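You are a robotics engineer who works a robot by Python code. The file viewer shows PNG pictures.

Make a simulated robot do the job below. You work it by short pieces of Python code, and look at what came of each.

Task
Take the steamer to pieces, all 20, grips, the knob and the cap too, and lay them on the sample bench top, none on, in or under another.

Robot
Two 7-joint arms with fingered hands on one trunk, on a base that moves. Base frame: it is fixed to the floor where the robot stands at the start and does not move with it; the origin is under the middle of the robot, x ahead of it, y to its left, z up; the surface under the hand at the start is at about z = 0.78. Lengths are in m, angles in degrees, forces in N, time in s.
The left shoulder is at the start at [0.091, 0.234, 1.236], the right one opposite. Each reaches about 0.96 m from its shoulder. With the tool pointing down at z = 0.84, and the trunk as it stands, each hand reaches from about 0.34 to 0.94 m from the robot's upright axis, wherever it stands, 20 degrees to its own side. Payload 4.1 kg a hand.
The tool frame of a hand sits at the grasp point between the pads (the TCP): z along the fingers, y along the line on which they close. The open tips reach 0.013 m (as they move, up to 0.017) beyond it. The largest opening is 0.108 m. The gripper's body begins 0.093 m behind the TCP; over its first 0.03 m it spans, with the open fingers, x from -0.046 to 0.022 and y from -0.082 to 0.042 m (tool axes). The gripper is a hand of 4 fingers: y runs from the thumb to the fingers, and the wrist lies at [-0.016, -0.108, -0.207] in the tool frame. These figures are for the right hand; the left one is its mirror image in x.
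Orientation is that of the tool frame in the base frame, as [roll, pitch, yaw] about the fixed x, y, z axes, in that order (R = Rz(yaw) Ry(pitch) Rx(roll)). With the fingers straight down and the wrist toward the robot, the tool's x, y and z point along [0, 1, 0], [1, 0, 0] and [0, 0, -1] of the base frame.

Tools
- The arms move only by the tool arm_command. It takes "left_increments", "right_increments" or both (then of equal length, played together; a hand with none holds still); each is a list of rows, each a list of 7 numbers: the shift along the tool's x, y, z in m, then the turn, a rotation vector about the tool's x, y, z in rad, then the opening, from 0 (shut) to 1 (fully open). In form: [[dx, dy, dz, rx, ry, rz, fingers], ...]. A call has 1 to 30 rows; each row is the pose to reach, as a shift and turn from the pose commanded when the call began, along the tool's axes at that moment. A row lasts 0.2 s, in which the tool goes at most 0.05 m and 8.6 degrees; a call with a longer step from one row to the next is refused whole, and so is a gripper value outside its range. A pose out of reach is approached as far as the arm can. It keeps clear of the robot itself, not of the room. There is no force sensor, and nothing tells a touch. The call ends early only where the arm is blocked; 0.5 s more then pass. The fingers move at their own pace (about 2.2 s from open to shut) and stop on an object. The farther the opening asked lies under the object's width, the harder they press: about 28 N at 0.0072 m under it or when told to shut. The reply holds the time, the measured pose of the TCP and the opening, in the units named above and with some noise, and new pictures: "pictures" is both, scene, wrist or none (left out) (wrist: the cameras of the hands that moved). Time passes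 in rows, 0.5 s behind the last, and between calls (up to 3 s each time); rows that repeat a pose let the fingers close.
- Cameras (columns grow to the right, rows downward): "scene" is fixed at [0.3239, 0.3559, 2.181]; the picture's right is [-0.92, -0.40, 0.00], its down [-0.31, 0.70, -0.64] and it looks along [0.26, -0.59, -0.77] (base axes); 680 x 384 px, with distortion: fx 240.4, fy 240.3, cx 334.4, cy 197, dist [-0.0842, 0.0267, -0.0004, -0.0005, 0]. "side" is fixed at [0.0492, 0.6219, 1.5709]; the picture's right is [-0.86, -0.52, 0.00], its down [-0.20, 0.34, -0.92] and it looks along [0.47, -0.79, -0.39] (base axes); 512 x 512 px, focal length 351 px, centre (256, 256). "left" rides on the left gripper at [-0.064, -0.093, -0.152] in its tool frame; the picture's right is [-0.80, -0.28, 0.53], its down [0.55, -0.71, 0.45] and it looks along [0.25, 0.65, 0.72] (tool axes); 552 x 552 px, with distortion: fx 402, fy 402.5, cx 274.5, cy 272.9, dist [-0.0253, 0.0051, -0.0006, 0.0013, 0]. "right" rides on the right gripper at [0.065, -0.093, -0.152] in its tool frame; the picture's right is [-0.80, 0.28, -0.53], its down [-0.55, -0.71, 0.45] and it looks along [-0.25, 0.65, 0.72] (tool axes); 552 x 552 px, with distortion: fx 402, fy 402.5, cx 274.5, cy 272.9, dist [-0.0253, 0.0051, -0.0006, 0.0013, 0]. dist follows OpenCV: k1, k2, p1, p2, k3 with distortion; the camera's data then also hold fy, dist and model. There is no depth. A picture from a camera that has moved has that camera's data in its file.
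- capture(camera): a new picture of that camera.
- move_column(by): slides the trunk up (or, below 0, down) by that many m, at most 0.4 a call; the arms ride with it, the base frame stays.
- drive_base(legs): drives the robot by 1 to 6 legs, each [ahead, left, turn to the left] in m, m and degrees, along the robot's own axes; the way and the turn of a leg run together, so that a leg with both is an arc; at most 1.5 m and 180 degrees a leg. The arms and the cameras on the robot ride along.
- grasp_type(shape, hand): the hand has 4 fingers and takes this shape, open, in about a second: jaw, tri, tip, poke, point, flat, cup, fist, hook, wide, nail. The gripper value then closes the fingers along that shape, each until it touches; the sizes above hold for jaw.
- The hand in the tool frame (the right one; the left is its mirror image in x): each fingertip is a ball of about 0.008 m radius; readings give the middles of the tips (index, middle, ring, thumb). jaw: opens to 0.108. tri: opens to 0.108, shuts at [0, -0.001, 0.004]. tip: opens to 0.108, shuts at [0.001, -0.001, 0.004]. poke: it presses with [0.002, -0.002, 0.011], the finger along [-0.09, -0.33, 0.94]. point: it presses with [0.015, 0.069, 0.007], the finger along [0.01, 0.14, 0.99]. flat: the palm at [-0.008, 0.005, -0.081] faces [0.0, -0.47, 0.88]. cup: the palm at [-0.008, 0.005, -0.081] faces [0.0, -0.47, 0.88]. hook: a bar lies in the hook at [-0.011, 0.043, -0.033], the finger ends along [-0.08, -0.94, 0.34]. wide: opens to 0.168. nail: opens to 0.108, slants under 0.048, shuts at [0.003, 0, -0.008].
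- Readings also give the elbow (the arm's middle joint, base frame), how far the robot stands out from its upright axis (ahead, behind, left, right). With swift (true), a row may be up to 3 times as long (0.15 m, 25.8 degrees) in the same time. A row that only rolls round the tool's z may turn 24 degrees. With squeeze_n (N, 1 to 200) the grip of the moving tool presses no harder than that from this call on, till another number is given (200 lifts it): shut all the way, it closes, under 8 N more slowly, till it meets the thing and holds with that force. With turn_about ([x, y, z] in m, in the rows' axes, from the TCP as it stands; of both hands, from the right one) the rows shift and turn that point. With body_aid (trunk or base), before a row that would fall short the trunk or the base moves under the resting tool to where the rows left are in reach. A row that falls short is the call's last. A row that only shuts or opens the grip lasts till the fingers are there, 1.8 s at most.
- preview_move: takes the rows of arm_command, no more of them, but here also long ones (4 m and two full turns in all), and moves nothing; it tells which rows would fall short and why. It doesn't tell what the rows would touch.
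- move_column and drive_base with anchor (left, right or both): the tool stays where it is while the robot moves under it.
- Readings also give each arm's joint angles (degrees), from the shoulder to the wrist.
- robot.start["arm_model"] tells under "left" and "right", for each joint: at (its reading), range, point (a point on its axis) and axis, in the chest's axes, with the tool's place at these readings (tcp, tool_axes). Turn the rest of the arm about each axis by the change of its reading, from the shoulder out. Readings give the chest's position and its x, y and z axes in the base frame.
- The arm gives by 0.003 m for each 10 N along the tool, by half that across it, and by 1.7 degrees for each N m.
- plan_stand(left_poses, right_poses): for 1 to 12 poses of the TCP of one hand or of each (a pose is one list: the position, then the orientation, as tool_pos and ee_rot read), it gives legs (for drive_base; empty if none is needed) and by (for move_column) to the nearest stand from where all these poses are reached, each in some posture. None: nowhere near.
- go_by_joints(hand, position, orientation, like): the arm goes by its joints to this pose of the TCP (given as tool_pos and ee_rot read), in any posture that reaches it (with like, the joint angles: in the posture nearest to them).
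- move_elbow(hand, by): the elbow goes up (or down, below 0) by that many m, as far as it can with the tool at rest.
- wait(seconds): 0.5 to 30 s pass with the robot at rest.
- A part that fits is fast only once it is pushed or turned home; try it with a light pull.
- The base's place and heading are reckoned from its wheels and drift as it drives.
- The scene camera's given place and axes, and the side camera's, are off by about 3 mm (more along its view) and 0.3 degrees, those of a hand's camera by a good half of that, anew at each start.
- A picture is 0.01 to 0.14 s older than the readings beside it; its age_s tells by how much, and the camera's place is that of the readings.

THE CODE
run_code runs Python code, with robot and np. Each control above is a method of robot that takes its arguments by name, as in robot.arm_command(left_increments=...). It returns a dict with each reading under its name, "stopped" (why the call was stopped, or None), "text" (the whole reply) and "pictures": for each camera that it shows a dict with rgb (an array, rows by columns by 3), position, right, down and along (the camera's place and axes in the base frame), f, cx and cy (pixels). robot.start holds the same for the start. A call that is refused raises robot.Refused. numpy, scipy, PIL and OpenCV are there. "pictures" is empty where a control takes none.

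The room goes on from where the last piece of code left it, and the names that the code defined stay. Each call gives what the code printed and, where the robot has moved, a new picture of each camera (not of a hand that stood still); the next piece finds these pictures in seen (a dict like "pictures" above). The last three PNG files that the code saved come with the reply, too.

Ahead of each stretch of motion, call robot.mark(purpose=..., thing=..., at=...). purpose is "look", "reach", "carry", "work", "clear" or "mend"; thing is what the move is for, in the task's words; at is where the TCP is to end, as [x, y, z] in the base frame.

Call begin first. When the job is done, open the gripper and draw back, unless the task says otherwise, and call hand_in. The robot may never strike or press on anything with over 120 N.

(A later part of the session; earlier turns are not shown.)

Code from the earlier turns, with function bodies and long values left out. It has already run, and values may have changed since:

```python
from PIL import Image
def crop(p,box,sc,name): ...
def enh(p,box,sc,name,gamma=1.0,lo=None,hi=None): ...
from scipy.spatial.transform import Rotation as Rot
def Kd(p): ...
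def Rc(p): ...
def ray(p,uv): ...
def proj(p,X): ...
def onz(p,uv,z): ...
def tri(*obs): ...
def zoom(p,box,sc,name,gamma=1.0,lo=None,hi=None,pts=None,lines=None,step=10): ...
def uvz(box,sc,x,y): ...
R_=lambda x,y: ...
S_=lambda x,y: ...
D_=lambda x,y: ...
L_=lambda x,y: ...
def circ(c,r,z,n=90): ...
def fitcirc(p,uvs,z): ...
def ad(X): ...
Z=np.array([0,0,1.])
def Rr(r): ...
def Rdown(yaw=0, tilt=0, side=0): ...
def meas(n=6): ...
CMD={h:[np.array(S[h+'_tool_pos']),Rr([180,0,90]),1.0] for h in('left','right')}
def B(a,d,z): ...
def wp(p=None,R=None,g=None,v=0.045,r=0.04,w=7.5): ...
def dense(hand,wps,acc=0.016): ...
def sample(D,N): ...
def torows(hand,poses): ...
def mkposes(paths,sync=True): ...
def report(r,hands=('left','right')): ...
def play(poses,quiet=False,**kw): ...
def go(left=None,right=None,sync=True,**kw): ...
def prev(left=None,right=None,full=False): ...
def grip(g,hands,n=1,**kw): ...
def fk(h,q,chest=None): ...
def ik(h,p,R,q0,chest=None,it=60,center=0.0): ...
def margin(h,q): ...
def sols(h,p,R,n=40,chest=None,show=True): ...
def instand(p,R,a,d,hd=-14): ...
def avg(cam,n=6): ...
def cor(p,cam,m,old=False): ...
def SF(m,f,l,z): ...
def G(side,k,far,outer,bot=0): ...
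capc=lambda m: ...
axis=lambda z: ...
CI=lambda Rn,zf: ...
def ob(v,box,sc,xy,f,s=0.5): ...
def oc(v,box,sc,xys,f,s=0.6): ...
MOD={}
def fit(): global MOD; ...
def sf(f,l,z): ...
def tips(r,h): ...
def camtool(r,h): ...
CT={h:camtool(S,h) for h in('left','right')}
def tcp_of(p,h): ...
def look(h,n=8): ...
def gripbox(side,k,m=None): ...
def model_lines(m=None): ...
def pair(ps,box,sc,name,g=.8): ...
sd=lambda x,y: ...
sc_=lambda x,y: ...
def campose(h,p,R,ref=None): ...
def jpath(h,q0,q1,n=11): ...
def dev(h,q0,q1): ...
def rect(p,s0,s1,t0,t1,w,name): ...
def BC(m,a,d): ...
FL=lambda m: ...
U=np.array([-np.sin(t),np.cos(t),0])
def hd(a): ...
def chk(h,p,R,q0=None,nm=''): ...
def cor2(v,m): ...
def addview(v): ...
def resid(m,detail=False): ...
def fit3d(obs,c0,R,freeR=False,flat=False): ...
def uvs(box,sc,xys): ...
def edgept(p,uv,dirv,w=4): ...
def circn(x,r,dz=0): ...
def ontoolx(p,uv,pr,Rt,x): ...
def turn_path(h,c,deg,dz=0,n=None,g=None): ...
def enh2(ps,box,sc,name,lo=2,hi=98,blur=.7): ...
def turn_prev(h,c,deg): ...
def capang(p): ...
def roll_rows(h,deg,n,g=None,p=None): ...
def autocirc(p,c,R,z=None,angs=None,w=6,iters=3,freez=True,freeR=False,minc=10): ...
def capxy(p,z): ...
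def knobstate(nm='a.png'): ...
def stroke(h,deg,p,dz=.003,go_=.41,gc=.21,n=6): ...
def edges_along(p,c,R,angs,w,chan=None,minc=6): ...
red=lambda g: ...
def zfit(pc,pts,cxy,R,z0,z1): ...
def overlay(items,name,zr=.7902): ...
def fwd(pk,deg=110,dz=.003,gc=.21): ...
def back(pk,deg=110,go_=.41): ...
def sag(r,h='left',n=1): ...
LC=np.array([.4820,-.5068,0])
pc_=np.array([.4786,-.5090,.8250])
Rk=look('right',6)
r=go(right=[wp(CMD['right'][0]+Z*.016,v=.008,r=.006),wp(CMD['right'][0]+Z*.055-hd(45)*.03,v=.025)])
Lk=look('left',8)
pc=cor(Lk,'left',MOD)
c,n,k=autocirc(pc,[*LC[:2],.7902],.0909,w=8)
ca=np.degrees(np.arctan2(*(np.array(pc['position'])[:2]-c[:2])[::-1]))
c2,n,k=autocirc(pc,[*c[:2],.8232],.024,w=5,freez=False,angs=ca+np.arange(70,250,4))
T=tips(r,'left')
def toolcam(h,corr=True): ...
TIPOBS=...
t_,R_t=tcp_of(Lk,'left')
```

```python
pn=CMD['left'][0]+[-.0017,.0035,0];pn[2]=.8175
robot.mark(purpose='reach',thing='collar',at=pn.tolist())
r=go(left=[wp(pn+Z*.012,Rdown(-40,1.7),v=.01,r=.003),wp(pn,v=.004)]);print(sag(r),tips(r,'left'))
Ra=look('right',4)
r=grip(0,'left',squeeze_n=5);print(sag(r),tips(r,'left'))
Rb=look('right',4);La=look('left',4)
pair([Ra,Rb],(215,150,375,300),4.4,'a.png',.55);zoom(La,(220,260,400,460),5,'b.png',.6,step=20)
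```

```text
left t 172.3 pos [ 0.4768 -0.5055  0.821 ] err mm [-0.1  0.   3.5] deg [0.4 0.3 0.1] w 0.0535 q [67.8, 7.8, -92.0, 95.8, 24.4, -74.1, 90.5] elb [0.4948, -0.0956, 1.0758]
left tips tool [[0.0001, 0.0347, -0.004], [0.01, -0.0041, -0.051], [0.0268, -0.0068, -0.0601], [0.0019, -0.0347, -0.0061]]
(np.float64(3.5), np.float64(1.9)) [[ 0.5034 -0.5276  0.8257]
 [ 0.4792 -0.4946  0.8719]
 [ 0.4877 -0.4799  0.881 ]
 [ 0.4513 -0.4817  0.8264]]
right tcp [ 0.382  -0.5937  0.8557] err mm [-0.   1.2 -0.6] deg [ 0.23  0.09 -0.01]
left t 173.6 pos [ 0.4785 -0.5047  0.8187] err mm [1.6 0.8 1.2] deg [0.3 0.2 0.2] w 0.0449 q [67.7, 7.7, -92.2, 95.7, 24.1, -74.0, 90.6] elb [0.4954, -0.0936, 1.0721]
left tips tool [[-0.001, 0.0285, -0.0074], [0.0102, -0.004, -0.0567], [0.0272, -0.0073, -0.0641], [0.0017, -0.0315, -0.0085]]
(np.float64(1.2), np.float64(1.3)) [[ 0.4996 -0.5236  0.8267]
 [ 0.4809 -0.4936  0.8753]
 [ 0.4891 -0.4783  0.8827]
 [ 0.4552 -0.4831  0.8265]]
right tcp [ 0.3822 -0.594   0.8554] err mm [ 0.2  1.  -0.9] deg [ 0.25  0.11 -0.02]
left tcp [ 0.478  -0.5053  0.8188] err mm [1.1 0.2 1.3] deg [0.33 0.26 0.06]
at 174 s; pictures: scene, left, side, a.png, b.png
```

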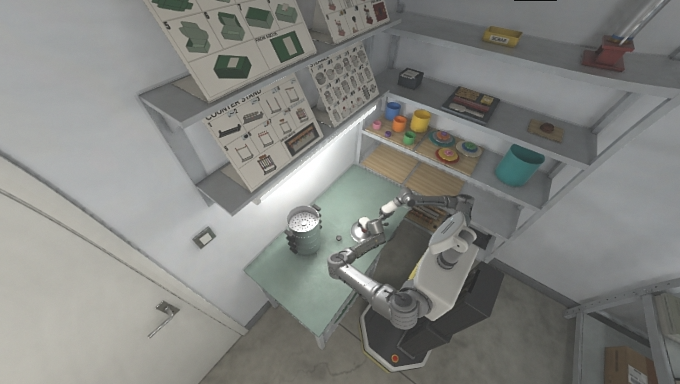

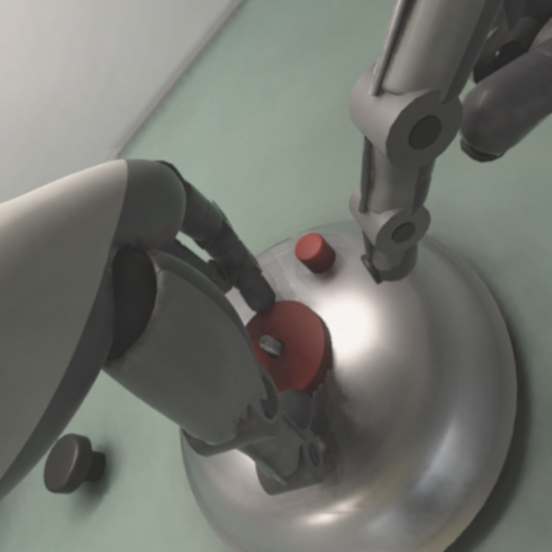

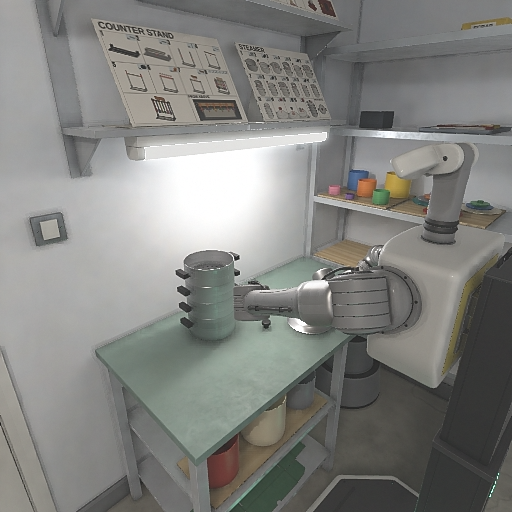

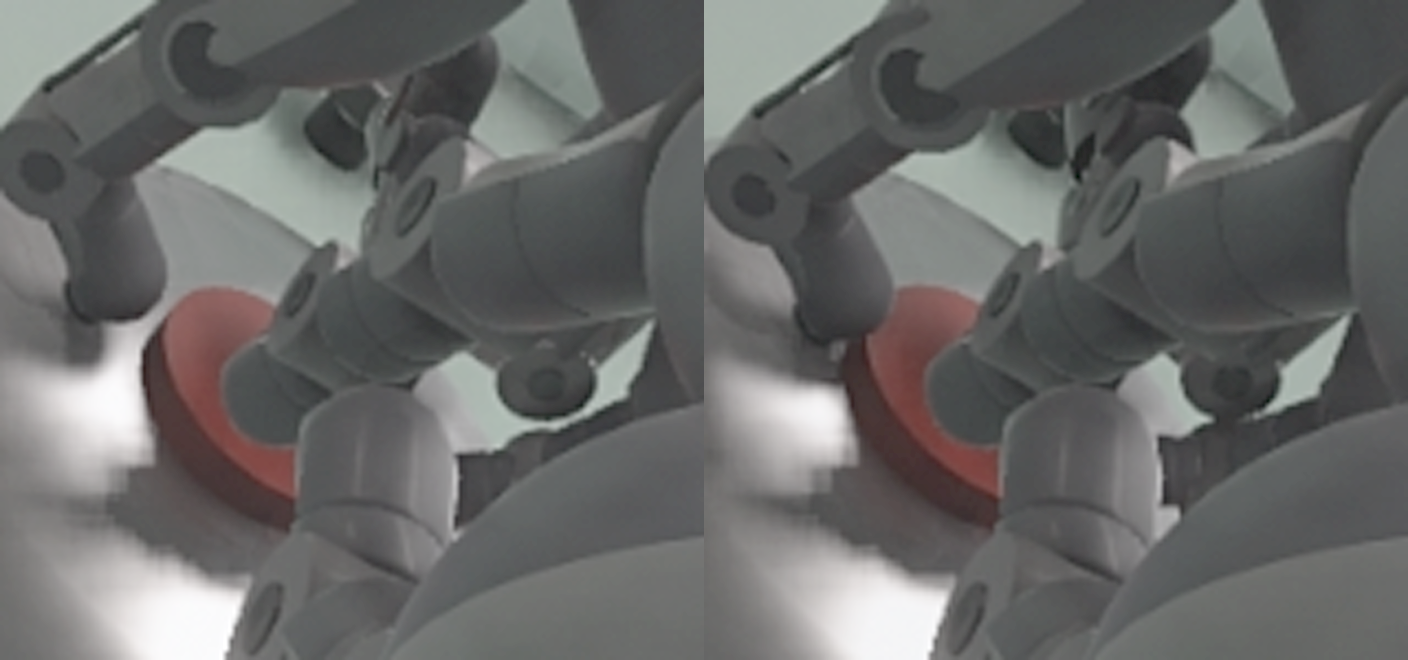

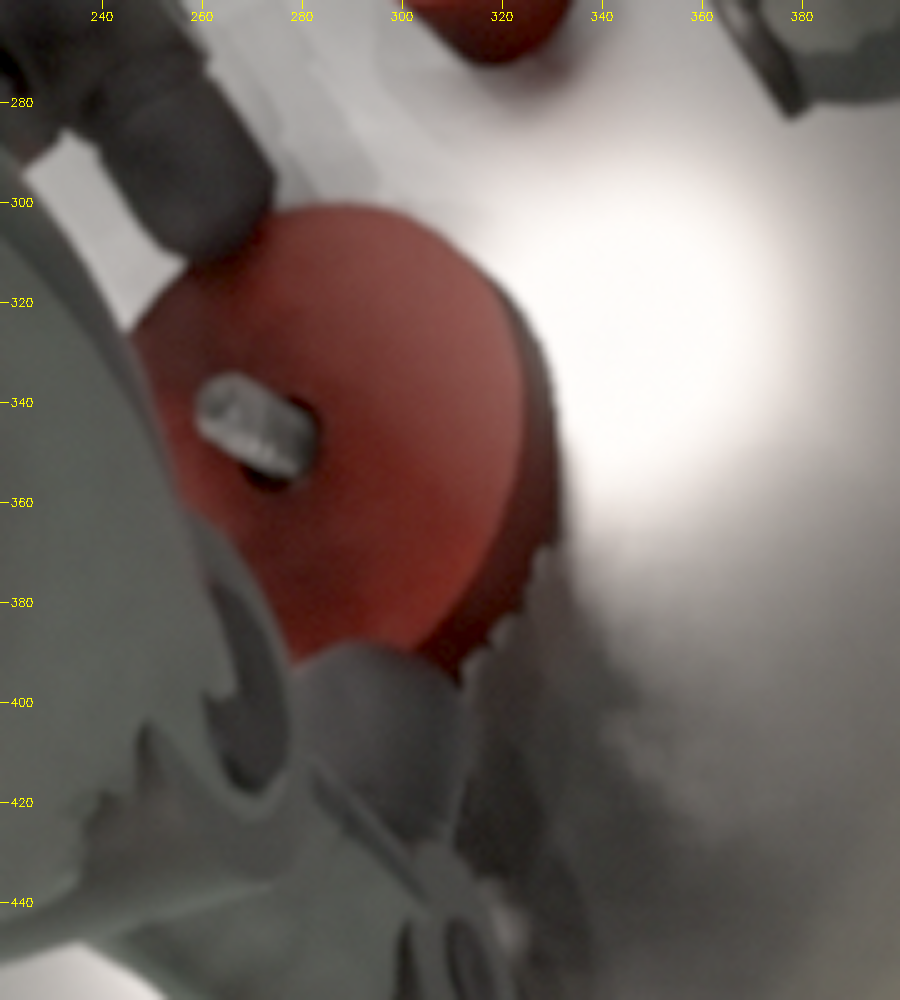

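```python
robot.mark(purpose='carry',thing='collar',at=(pn+Z*.02).tolist())
r=go(left=[wp(pn+Z*.008,v=.004)]);print(sag(r),tips(r,'left'))
Rb=look('right',4);Lb=look('left',4)
pair([Ra,Rb],(215,150,375,300),4.4,'a.png',.55);zoom(Lb,(220,260,400,460),5,'b.png',.6,step=20)
```

```text
left t 174.5 pos [ 0.4767 -0.5047  0.8255] err mm [-0.2  0.8  0. ] deg [0.3 0.1 0.1] w 0.0395 q [68.0, 7.9, -91.6, 96.5, 24.4, -74.7, 90.5] elb [0.4975, -0.095, 1.0741]
left tips tool [[-0.0006, 0.0257, -0.0071], [0.01, -0.0041, -0.0607], [0.0269, -0.0058, -0.0686], [0.0003, -0.03, -0.0091]]
(np.float64(0.0), np.float64(0.1)) [[ 0.4959 -0.5216  0.8332]
 [ 0.4787 -0.4936  0.8861]
 [ 0.4881 -0.4795  0.894 ]
 [ 0.4537 -0.4851  0.8339]]
right tcp [ 0.3824 -0.5939  0.8556] err mm [ 0.4  1.1 -0.7] deg [ 0.25  0.1  -0.02]
left tcp [ 0.4763 -0.506   0.8256] err mm [-0.6 -0.5  0.1] deg [ 0.32  0.23 -0.  ]
at 175 s; pictures: scene, left, side, a.png, b.png
```

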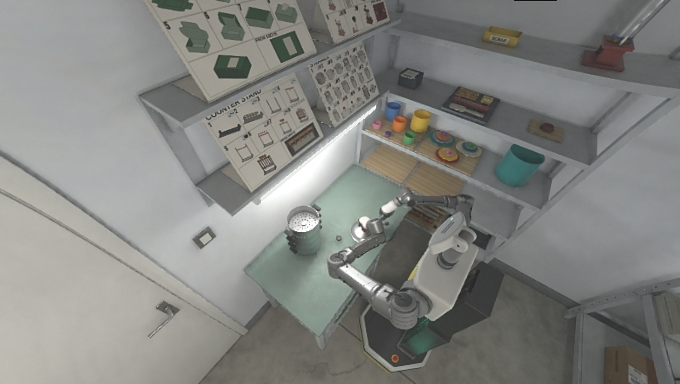

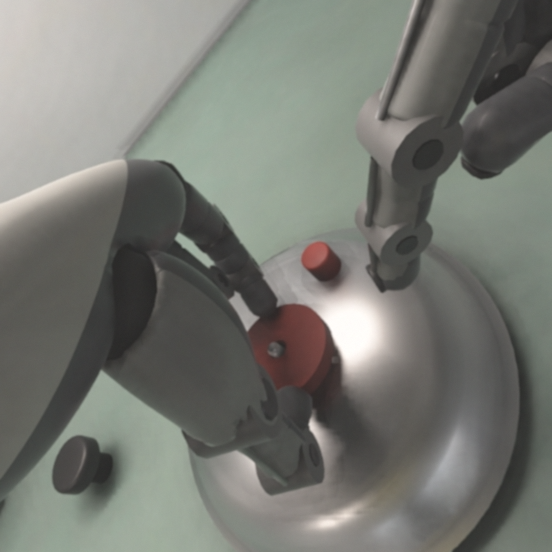

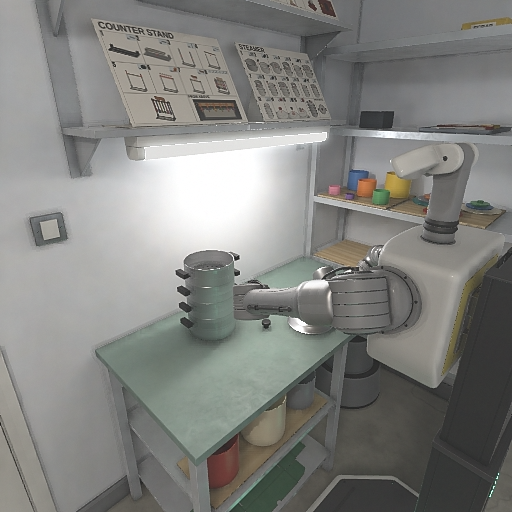

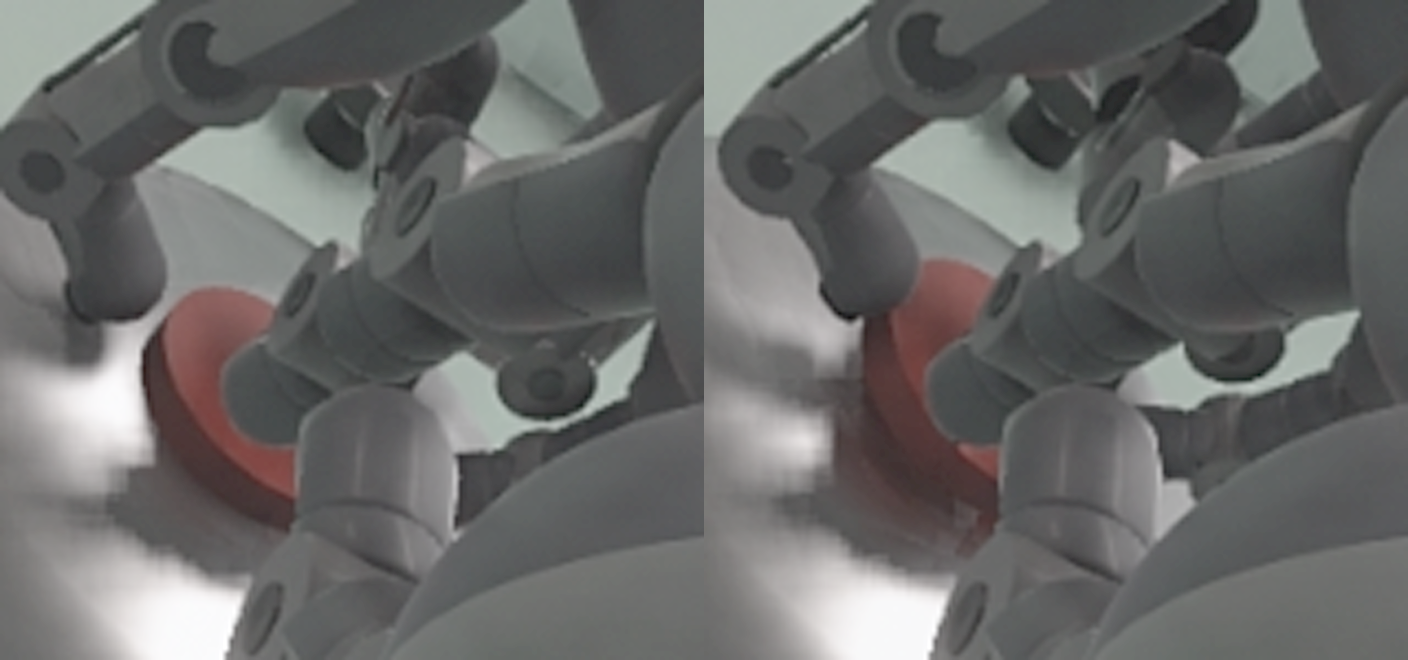

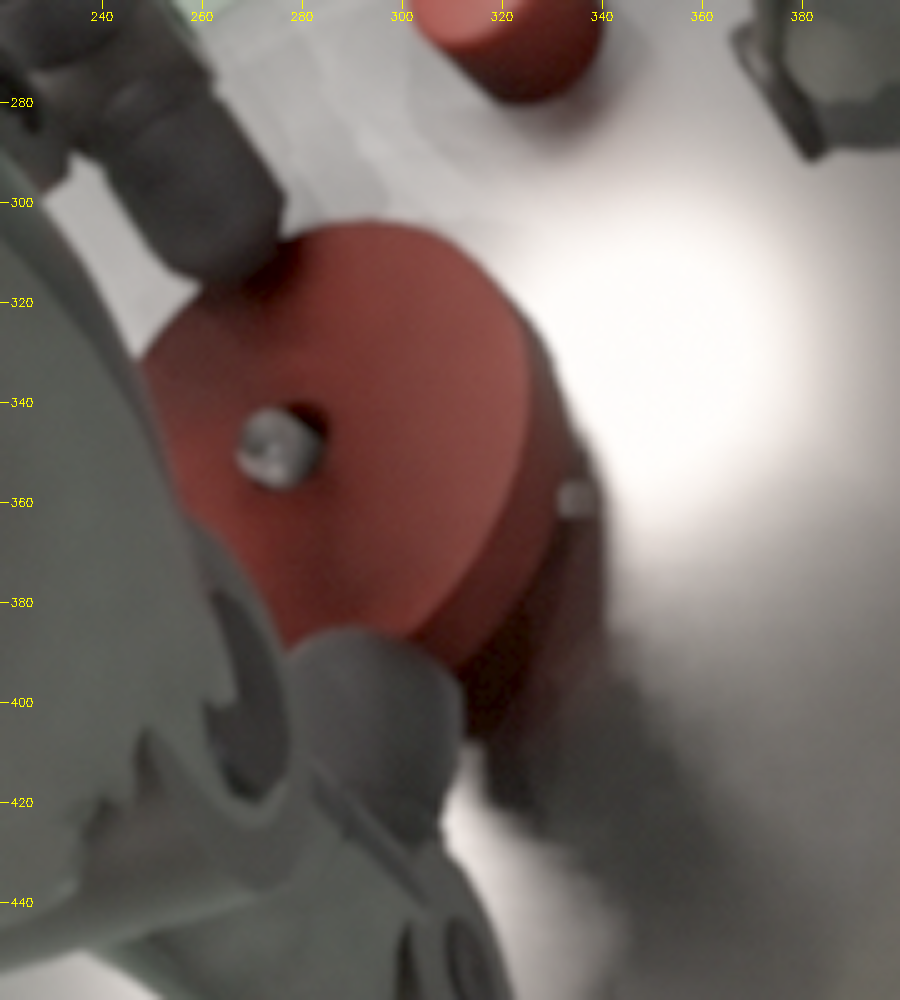

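```python
import inspect
p=look('left',4); Image.fromarray(p['rgb']).save('l.png')
p=avg('scene',4); zoom(p,(230,60,480,260),4,'s.png')
```

```text
left tcp [ 0.4763 -0.506   0.8256] err mm [-0.6 -0.5  0.1] deg [ 0.32  0.23 -0.  ]
at 175 s; pictures: l.png, s.png
```

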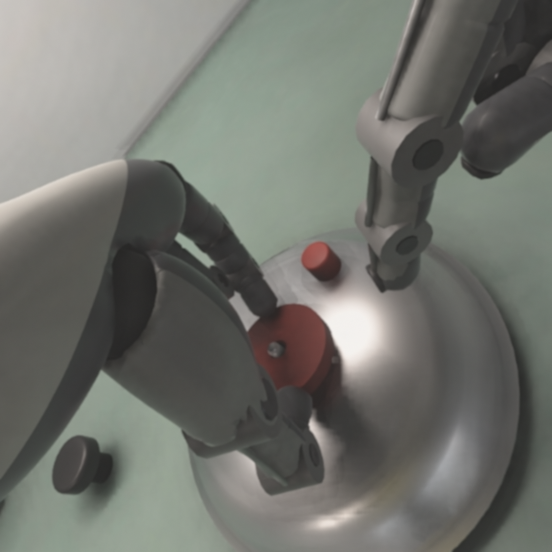

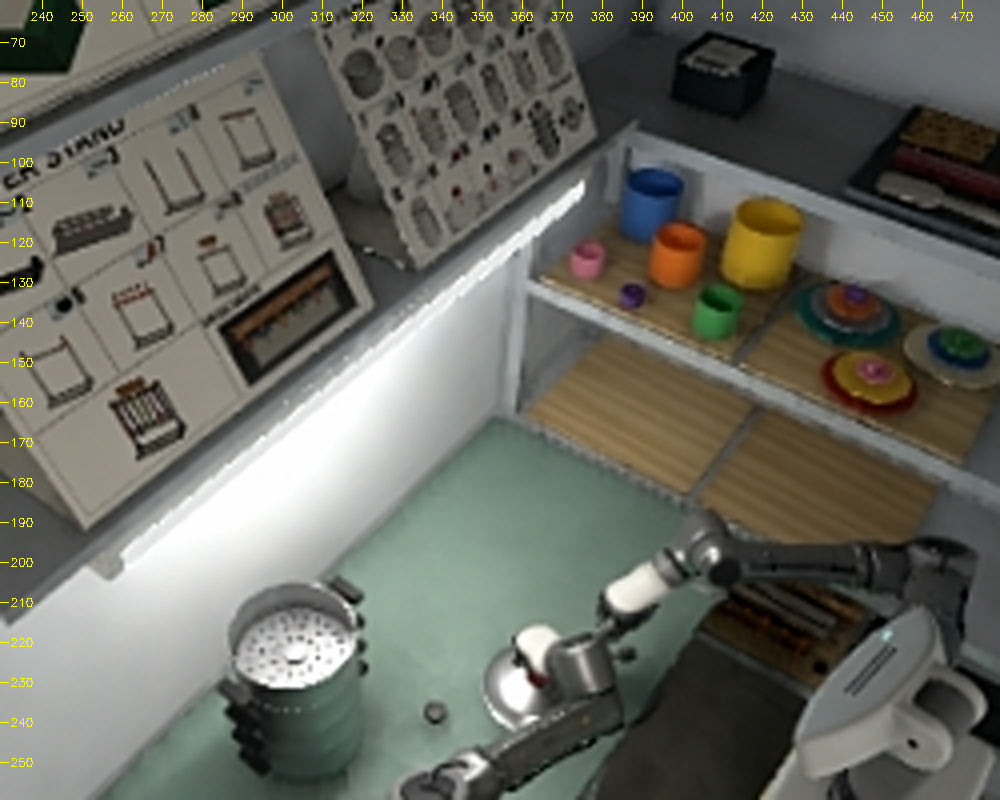

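```python
pl=avg('left',8); pc=cor(pl,'left',MOD)
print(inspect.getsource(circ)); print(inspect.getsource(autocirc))
c=np.array([0.477,-0.506,0])
zoom(pc,(220,270,380,440),6,'a.png',gamma=.8,lines=[circ(np.array([0.477,-0.506,z]),0.024) for z in (0.8225,0.8295)])
zoom(pc,(220,270,380,440),6,'b.png',gamma=.7)
```

```text
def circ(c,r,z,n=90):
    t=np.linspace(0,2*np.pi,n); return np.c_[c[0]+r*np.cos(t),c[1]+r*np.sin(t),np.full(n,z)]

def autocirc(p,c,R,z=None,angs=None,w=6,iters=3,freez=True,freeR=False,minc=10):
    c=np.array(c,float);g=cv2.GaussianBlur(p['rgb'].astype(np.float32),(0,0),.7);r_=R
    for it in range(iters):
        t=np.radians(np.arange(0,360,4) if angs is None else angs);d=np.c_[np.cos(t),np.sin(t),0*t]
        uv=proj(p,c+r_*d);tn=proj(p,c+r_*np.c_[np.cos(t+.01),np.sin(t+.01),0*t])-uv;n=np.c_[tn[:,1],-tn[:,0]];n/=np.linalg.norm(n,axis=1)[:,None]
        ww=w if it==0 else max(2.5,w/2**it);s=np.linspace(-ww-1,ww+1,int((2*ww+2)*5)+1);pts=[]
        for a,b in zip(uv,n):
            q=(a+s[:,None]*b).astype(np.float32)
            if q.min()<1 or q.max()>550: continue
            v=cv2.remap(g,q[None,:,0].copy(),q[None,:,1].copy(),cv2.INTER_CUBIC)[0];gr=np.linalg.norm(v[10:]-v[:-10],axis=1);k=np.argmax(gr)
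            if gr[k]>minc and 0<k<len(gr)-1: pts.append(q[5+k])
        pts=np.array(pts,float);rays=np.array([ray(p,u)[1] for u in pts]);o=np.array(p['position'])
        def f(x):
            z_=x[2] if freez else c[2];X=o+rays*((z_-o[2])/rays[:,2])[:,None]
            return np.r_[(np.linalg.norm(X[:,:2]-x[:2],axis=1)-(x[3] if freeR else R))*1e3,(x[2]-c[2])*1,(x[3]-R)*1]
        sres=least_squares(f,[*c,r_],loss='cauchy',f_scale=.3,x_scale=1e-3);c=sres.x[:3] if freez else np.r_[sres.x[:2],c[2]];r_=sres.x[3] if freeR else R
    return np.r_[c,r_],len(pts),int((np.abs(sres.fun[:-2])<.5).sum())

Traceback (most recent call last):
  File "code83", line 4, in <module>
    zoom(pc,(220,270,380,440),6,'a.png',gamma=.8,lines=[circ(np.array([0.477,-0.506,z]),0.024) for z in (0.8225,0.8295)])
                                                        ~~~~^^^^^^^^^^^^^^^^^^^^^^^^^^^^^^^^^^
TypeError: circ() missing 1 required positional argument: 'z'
at 175 s; pictures: none, as the robot has not moved
```

```python
zoom(pc,(220,270,380,440),6,'a.png',gamma=.8,lines=[circ([0.477,-0.506],0.024,z) for z in (0.8225,0.8295)])
zoom(pc,(220,270,380,440),6,'b.png',gamma=.7)
```

```text
at 175 s; pictures: a.png, b.png
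```

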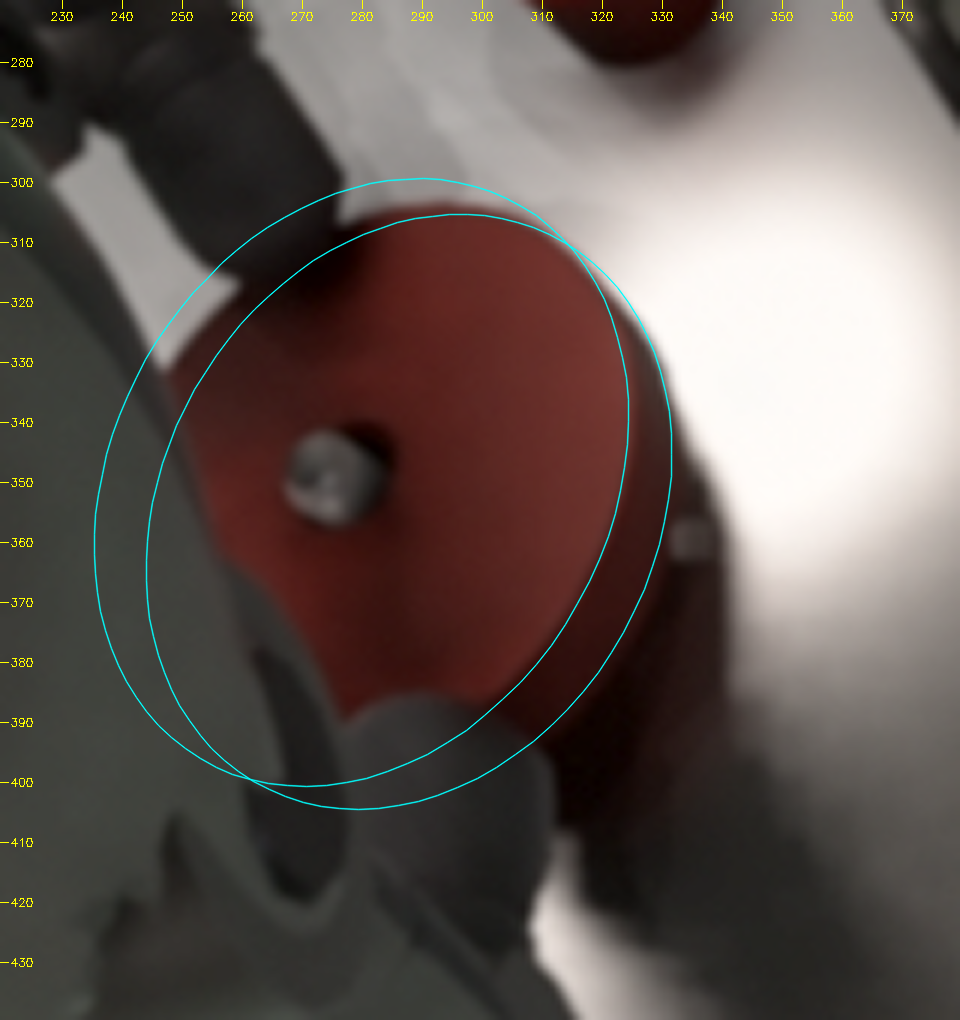

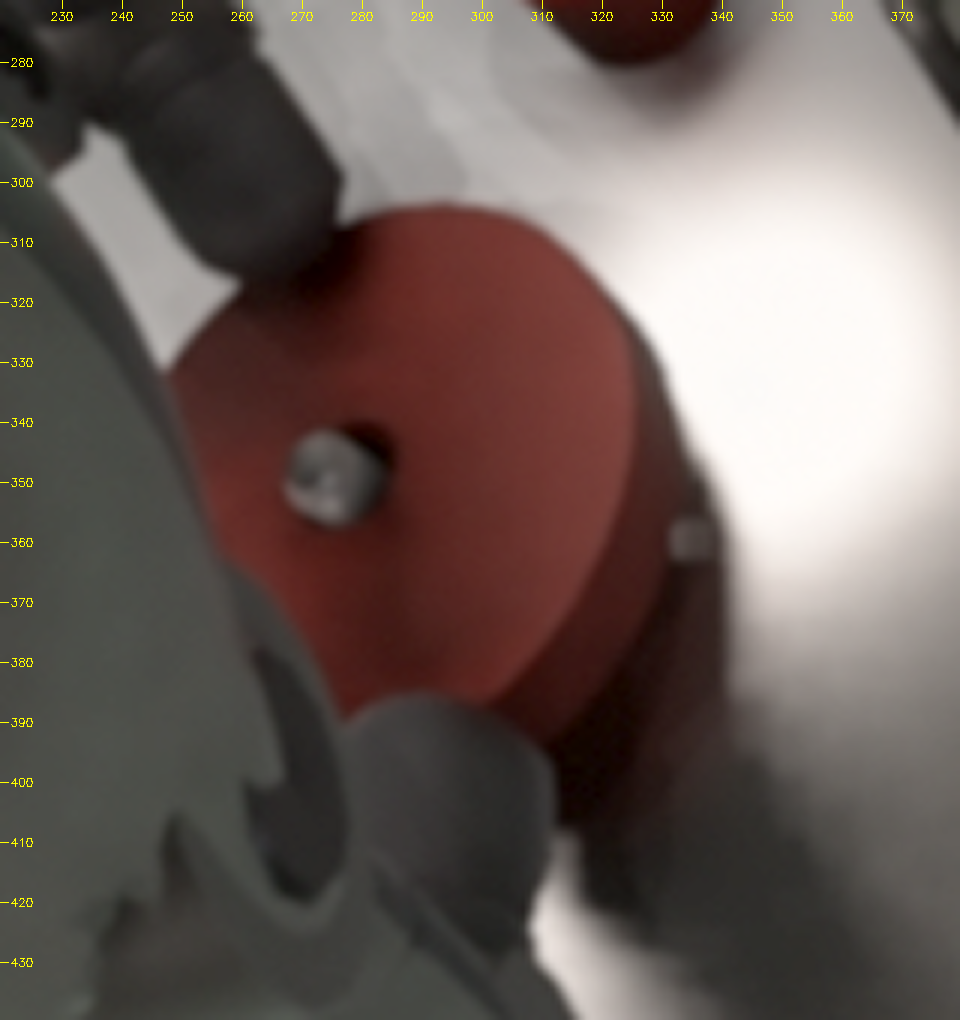

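```python
tgt=B(0.455,0.255,0.790); print(tgt)
robot.mark(purpose='carry',thing='collar',at=[*map(float,tgt[:2]),0.7825])
p0,R0,_=CMD['left']
r=play({'left':[(p0+Z*d,R0,0.0) for d in (0.007,0.015,0.023)]})
w=r['left_width']
if w>0.03:
    r=go(left=[wp(np.r_[(p0[:2]*.35+tgt[:2]*.65)+0.012*U[:2],0.845],R0,0.0,v=0.035),wp(np.r_[tgt[:2],0.825],R0,0.0,v=0.03,r=0.02),wp(np.r_[tgt[:2],0.788],R0,0.0,v=0.015)],pictures='wrist')
    print(r['left_fingertips'])
```

```text
[ 0.615  -0.3132  0.79  ]
left t 175.4 pos [ 0.4779 -0.5051  0.8494] err mm [1.  0.4 0.9] deg [0.1 0.3 0.1] w 0.0395 q [70.1, 8.7, -90.3, 99.0, 26.5, -76.5, 90.5] elb [0.5036, -0.0965, 1.088]
left t 178.2 pos [ 0.6166 -0.3123  0.7875] err mm [ 1.6  0.9 -0.5] deg [0.2 0.1 0.1] w 0.0386 q [60.6, 36.8, -91.7, 105.2, 19.9, -56.5, 81.4] elb [0.5254, 0.101, 1.0847]
[[-0.0006, 0.0257, -0.0071], [0.0096, -0.0032, -0.0618], [0.0269, -0.005, -0.0691], [0.0003, -0.03, -0.0091]]
at 178 s; pictures: scene, left, side
```

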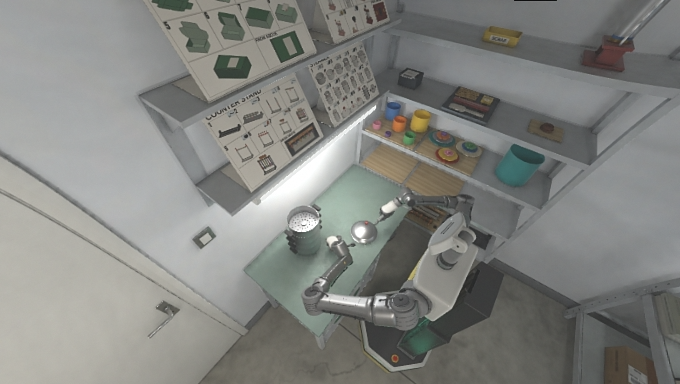

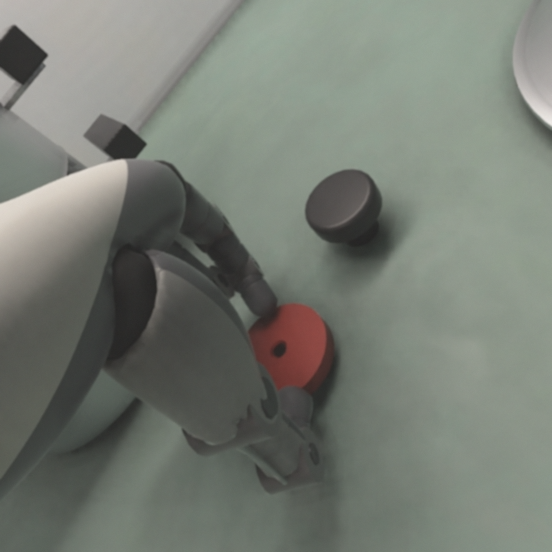

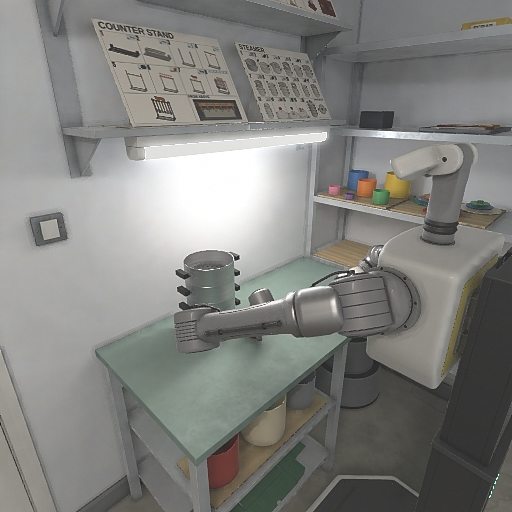

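```python
print(autocirc(pc,[0.477,-0.506,0.790],0.091,freez=False,angs=np.arange(130,300,3)))
print(capxy(pc,0.829))
zoom(pc,(280,220,370,300),10,'a.png',gamma=.8,lines=[circ([0.485,-0.557],0.0078,z) for z in (0.829,0.814)])
```

```text
(array([ 0.4759, -0.5049,  0.79  ,  0.091 ]), 37, 30)
[(array([ 0.4809, -0.5546,  0.829 ]), 589), (array([ 0.4659, -0.517 ,  0.829 ]), 1582)]
at 178 s; pictures: a.png
```

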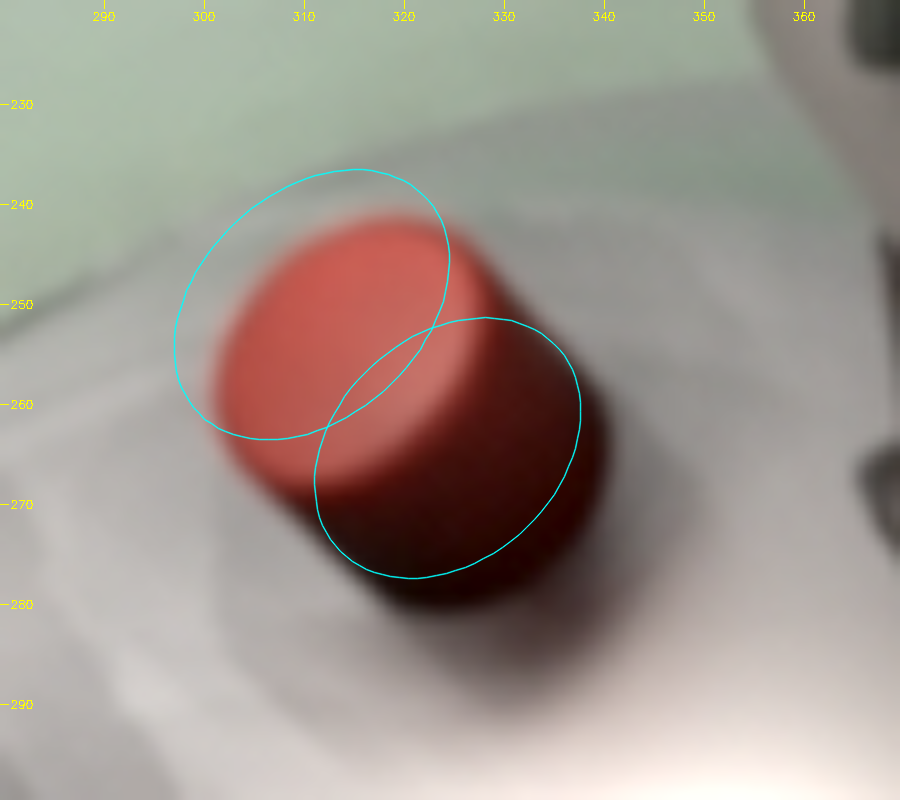

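```python
LC=np.array([0.4759,-0.5049,0.0]); CAP=np.array([0.482,-0.5548,0.829])
PT=np.array([-0.0148,0.0672,0.0])
for yaw,t in((-60,5),(-70,5),(-80,5),(-80,12)):
    R=Rdown(yaw,t);P=np.r_[LC[:2]+[-0.018,0.002],0.8245]-R.apply(PT);chk('left',P,R,nm=f'{yaw} {t}')
for yaw in(-10,0,10,30,60,90,110):
    chk('right',CAP,Rdown(yaw,0),nm=str(yaw))
for yaw in(0,20,40):
    chk('right',B(.80,.29,.795),Rdown(yaw,0),nm='place'+str(yaw))
```

```text
-60 5 left e 0.0 [ 54.  18. -87. 111.  14. -68.  68.] m 33 elb [0.18 0.05 1.01] wr [0.52 0.04 1.02]
-70 5 left e 0.0 [ 56.  22. -86. 111.  20. -58.  58.] m 33 elb [0.16 0.06 1.03] wr [0.5  0.07 1.02]
-80 5 left e 0.0 [ 59.  24. -87. 109.  28. -49.  47.] m 35 elb [0.15 0.07 1.05] wr [0.49 0.1  1.02]
-80 12 left e 0.0 [ 55.  26. -88. 108.  17. -42.  51.] m 36 elb [0.13 0.05 1.03] wr [0.47 0.09 0.99]
-10 right e 0.0 [ 13.  46. -35. 126.  19. -77.  49.] m 18 elb [ 0.96 -0.18  0.96] wr [0.75 0.08 1.04]
0 right e 0.0 [ 14.  49. -35. 126.  26. -71.  40.] m 18 elb [ 0.97 -0.18  0.98] wr [0.76 0.09 1.04]
10 right e 0.0 [ 14.  52. -34. 125.  34. -65.  30.] m 19 elb [ 0.98 -0.18  0.99] wr [0.78 0.09 1.04]
30 right e 0.0 [ 18.  57. -35. 122.  53. -58.   6.] m 22 elb [ 1.   -0.16  1.02] wr [0.81 0.12 1.04]
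60 right e 0.0 [ 27.  60. -37. 114.  83. -60. -33.] m 30 elb [ 1.01 -0.12  1.06] wr [0.83 0.17 1.04]
90 right e 0.0 [ 39.  59. -45. 103. 102. -73. -66.] m 41 elb [ 0.99 -0.07  1.09] wr [0.82 0.23 1.04]
110 right e 0.0 [ 48.  57. -55.  97. 109. -80. -85.] m 35 elb [ 0.97 -0.03  1.11] wr [0.8  0.26 1.04]
place0 right e 0.0 [ 21.  47. -30. 102.  37. -60.  24.] m 42 elb [ 0.96 -0.13  0.98] wr [0.84 0.19 1.  ]
place20 right e 0.0 [ 25.  52. -33.  98.  58. -54.  -2.] m 46 elb [ 0.98 -0.12  1.01] wr [0.87 0.21 1.  ]
place40 right e 0.0 [ 30.  53. -34.  91.  78. -58. -31.] m 53 elb [ 0.98 -0.09  1.04] wr [0.9  0.24 1.  ]
at 178 s; pictures: none, as the robot has not moved
```

```python
p0,R0,_=CMD['left']
play({'left':[(np.r_[p0[:2],0.7850],R0,0.0),(np.r_[p0[:2],0.7835],R0,0.0)]},quiet=True)
robot.mark(purpose='clear',thing='collar',at=[float(p0[0])-0.03,float(p0[1])-0.03,0.86])
grip(0.62,'left',quiet=True)
go(left=[wp(np.r_[p0[:2],0.835],R0,0.7,v=0.03,r=0.02),wp(np.r_[p0[:2]+[-0.05,-0.03],0.865],Rdown(-48,3),1.0)],quiet=True)
RL=Rdown(-70,8); PRESS=np.r_[LC[:2]+[-0.018,0.002],0.8245]; PL=PRESS-RL.apply(PT)
robot.mark(purpose='reach',thing='cap (left finger to hold the lid down)',at=[*map(float,CAP[:2]),0.8275])
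robot.grasp_type(shape='point',hand='left'); CMD['left'][2]=1.0
robot.grasp_type(shape='tip',hand='right'); CMD['right'][2]=1.0
RC=Rdown(10,0)
r=go(left=[wp(PL+Z*0.035,RL,1.0),wp(PL+Z*0.012,RL,1.0,v=0.02)],right=[wp(np.r_[CAP[:2]+[-0.02,-0.005],0.865],Rdown(15,1),0.45),wp(np.r_[CAP[:2],0.848],RC,0.36,v=0.02)])
print(tips(r,'left'));print(tips(r,'right'))
```

```text
left t 187.9 pos [ 0.4488 -0.4346  0.8273] err mm [-0.2  0.7  0.2] deg [0.4 0.1 0.2] w 0.1038 q [64.2, 24.3, -96.1, 112.4, 13.8, -53.2, 72.5] elb [0.5262, 0.0178, 1.0758]
right t 187.9 pos [ 0.4838 -0.5564  0.8473] err mm [ 1.8 -1.6 -0.7] deg [0.2 0.2 0. ] w 0.0381 q [12.2, 46.8, -26.5, 127.3, 35.0, -73.0, 24.5] elb [0.0649, -0.6965, 0.9665]
left tips tool [[-0.015, 0.0668, -0.0005], [0.0108, -0.0079, -0.0618], [0.0269, -0.0102, -0.0684], [-0.0106, 0.0336, -0.0287]]
[[ 0.4576 -0.5019  0.8366]
 [ 0.4534 -0.4159  0.8875]
 [ 0.4674 -0.4073  0.8938]
 [ 0.449  -0.466   0.8602]]
right tips tool [[0.0004, 0.0264, 0.0035], [-0.0091, -0.004, -0.0511], [-0.0273, -0.0086, -0.0601], [-0.002, -0.0275, 0.0026]]
[[ 0.5097 -0.5514  0.8437]
 [ 0.4816 -0.5662  0.8984]
 [ 0.4803 -0.5849  0.9073]
 [ 0.4571 -0.5631  0.8448]]
at 188 s; pictures: scene, right, left, side
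```

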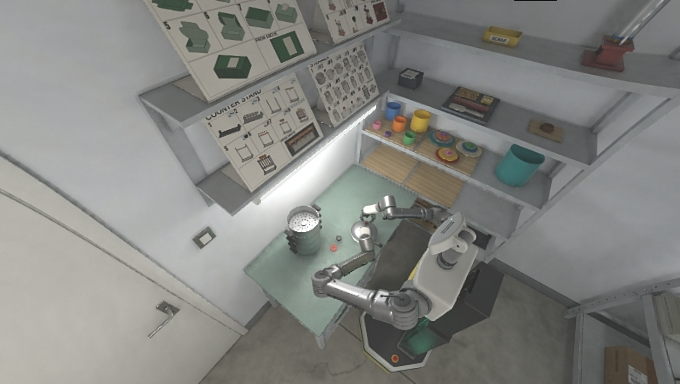

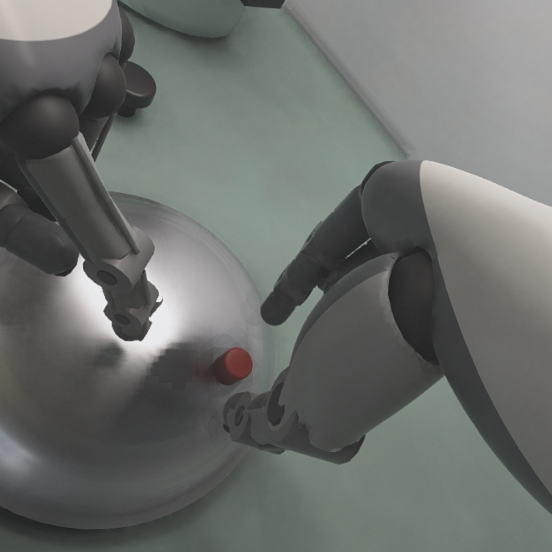

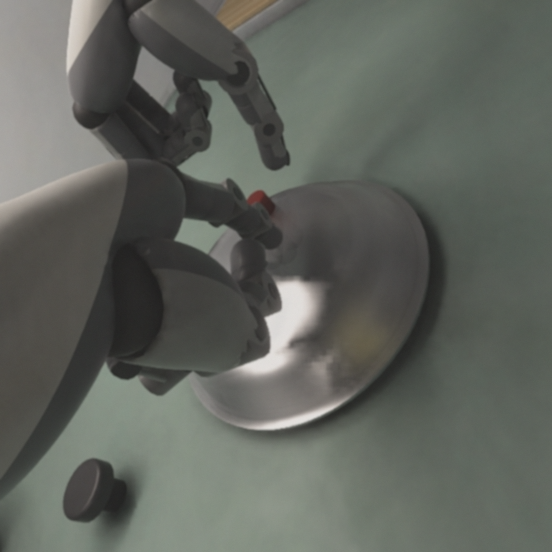

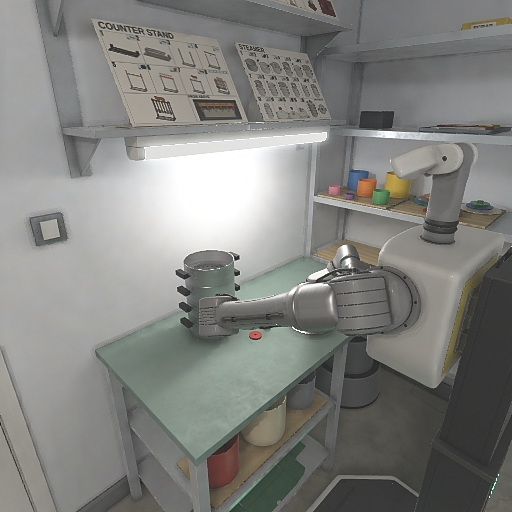

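```python
pr=look('right',8); prc=cor(pr,'right',MOD); pl2=look('left',8); plc=cor(pl2,'left',MOD)
print(autocirc(prc,[0.477,-0.506,0.790],0.091,freez=False,angs=np.r_[np.arange(150,260,3),np.arange(-70,30,3)]))
print(autocirc(plc,[0.477,-0.506,0.790],0.091,freez=False,angs=np.r_[np.arange(100,290,3)]))
print(autocirc(prc,[*CAP],0.0078,freez=False,w=3,angs=np.arange(0,360,10)))
zoom(prc,(190,320,290,410),10,'a.png',gamma=.8,lines=[circ(CAP,0.0078,z) for z in (0.829,0.815)])
zoom(plc,(220,160,320,260),9,'b.png',gamma=.8,lines=[circ(CAP,0.0078,z) for z in (0.829,0.815)])
```

```text
right tcp [ 0.4835 -0.5553  0.8476] err mm [ 1.5 -0.5 -0.4] deg [ 0.23  0.12 -0.06]
left tcp [ 0.4509 -0.4354  0.8273] err mm [ 1.9 -0.1  0.1] deg [0.34 0.15 0.27]
(array([ 0.479 , -0.5039,  0.79  ,  0.091 ]), 46, 39)
(array([ 0.4773, -0.5043,  0.79  ,  0.091 ]), 46, 29)
(array([ 0.4832, -0.5532,  0.829 ,  0.0078]), 35, 28)
at 188 s; pictures: a.png, b.png
```

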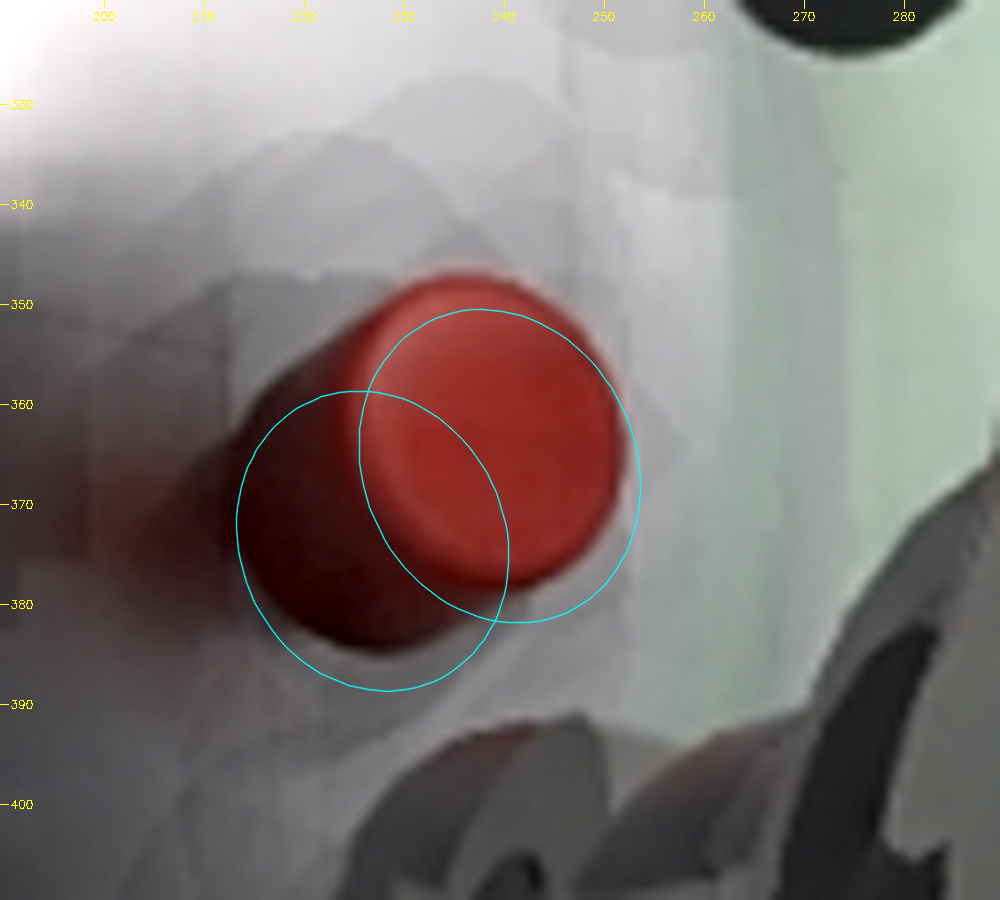

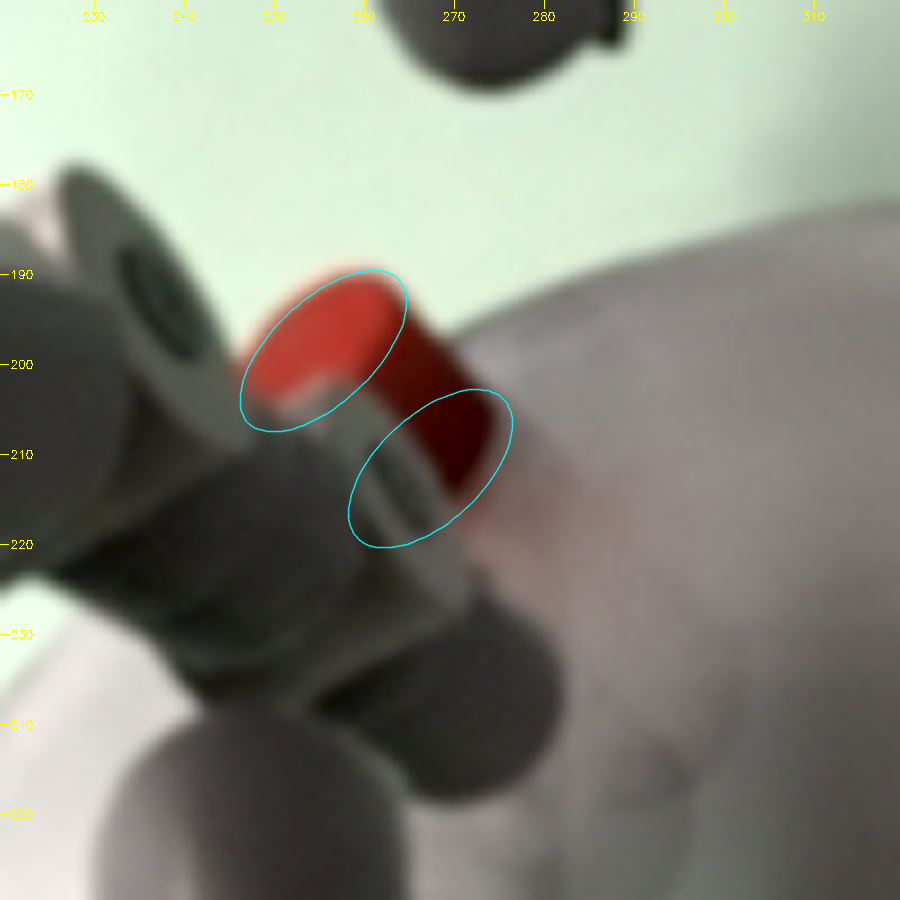

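```python
CAP=np.array([0.4832,-0.5532,0.829]); PC=np.array([0.4824,-0.5524,0.8275])
r=go(left=[wp(PL-Z*0.006,RL,1.0,v=0.008)],right=[wp(PC,RC,0.30,v=0.01)],quiet=True)
r=grip(0.075,'right');print(tips(r,'right'),sag(r,'right'));print(tips(r,'left'),sag(r,'left'))
robot.mark(purpose='work',thing='cap',at=[*map(float,PC[:2]),0.85])
r=play({'left':[(PL-Z*d,RL,1.0) for d in(0.010,0.014,0.016,0.016)],'right':[(PC+Z*d,RC,0.075) for d in (0,0.001,0.003,0.005)]})
print(tips(r,'right'),sag(r,'right'));print(tips(r,'left'),sag(r,'left'))
pr=cor(avg('right',4),'right',MOD);pl=cor(avg('left',4),'left',MOD)
zoom(pr,(170,270,330,430),6,'a.png',gamma=.8,lines=[circ(CAP,0.0078,z) for z in (0.829,0.8155)])
zoom(pl,(190,120,350,280),6,'b.png',gamma=.8,lines=[circ(CAP,0.0078,z) for z in (0.829,0.8155)])
```

```text
right t 189.7 pos [ 0.4827 -0.5532  0.8304] err mm [ 0.3 -0.8  2.9] deg [ 0.1 -0.1 -0.2] w 0.0122 q [11.2, 45.6, -27.6, 125.4, 32.9, -70.8, 23.7] elb [0.0611, -0.6867, 0.9572]
right tips tool [[-0.0001, 0.0163, 0.0051], [-0.0088, -0.0035, -0.0508], [-0.0273, -0.0086, -0.0601], [-0.0013, -0.0176, 0.0041]]
[[ 0.4988 -0.5505  0.8253]
 [ 0.4807 -0.5626  0.8812]
 [ 0.4788 -0.5817  0.8904]
 [ 0.4656 -0.5575  0.8263]] (np.float64(2.9), np.float64(2.4))
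left tips tool [[-0.015, 0.0686, 0.0003], [0.0108, -0.0079, -0.0618], [0.0269, -0.0102, -0.0684], [-0.0106, 0.0336, -0.0287]]
[[ 0.4591 -0.5039  0.8196]
 [ 0.4542 -0.4156  0.87  ]
 [ 0.4682 -0.407   0.8762]
 [ 0.4498 -0.466   0.8432]] (np.float64(0.9), np.float64(2.8))
left t 191.1 pos [ 0.4504 -0.4358  0.8073] err mm [ 1.4 -0.5  8.2] deg [-2.2 -0.3  0. ] w 0.0 q [60.4, 24.1, -96.4, 109.5, 8.1, -49.8, 73.2] elb [0.5152, 0.021, 1.0553]
right t 191.1 pos [ 0.4816 -0.5535  0.8323] err mm [-0.8 -1.1 -0.2] deg [0.1 0.1 0. ] w 0.0114 q [11.3, 45.8, -27.5, 125.7, 33.3, -71.3, 23.8] elb [0.0603, -0.6906, 0.9554]
right tips tool [[0.0022, 0.0119, 0.0034], [-0.0088, -0.0029, -0.0628], [-0.027, -0.0047, -0.0695], [0.0002, -0.0132, 0.0026]]
[[ 0.4929 -0.5493  0.8289]
 [ 0.4804 -0.5628  0.8951]
 [ 0.4818 -0.581   0.9018]
 [ 0.4686 -0.5556  0.8297]] (np.float64(-0.2), np.float64(0.6))
left tips tool [[-0.0136, 0.0697, -0.0009], [0.0108, -0.0079, -0.0618], [0.0269, -0.0102, -0.0684], [-0.0106, 0.0336, -0.0287]]
[[ 0.4611 -0.5047  0.8206]
 [ 0.4546 -0.4143  0.8666]
 [ 0.4686 -0.4056  0.8726]
 [ 0.4503 -0.4656  0.8416]] (np.float64(8.2), np.float64(9.0))
at 191 s; pictures: scene, right, left, side, a.png, b.png
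```

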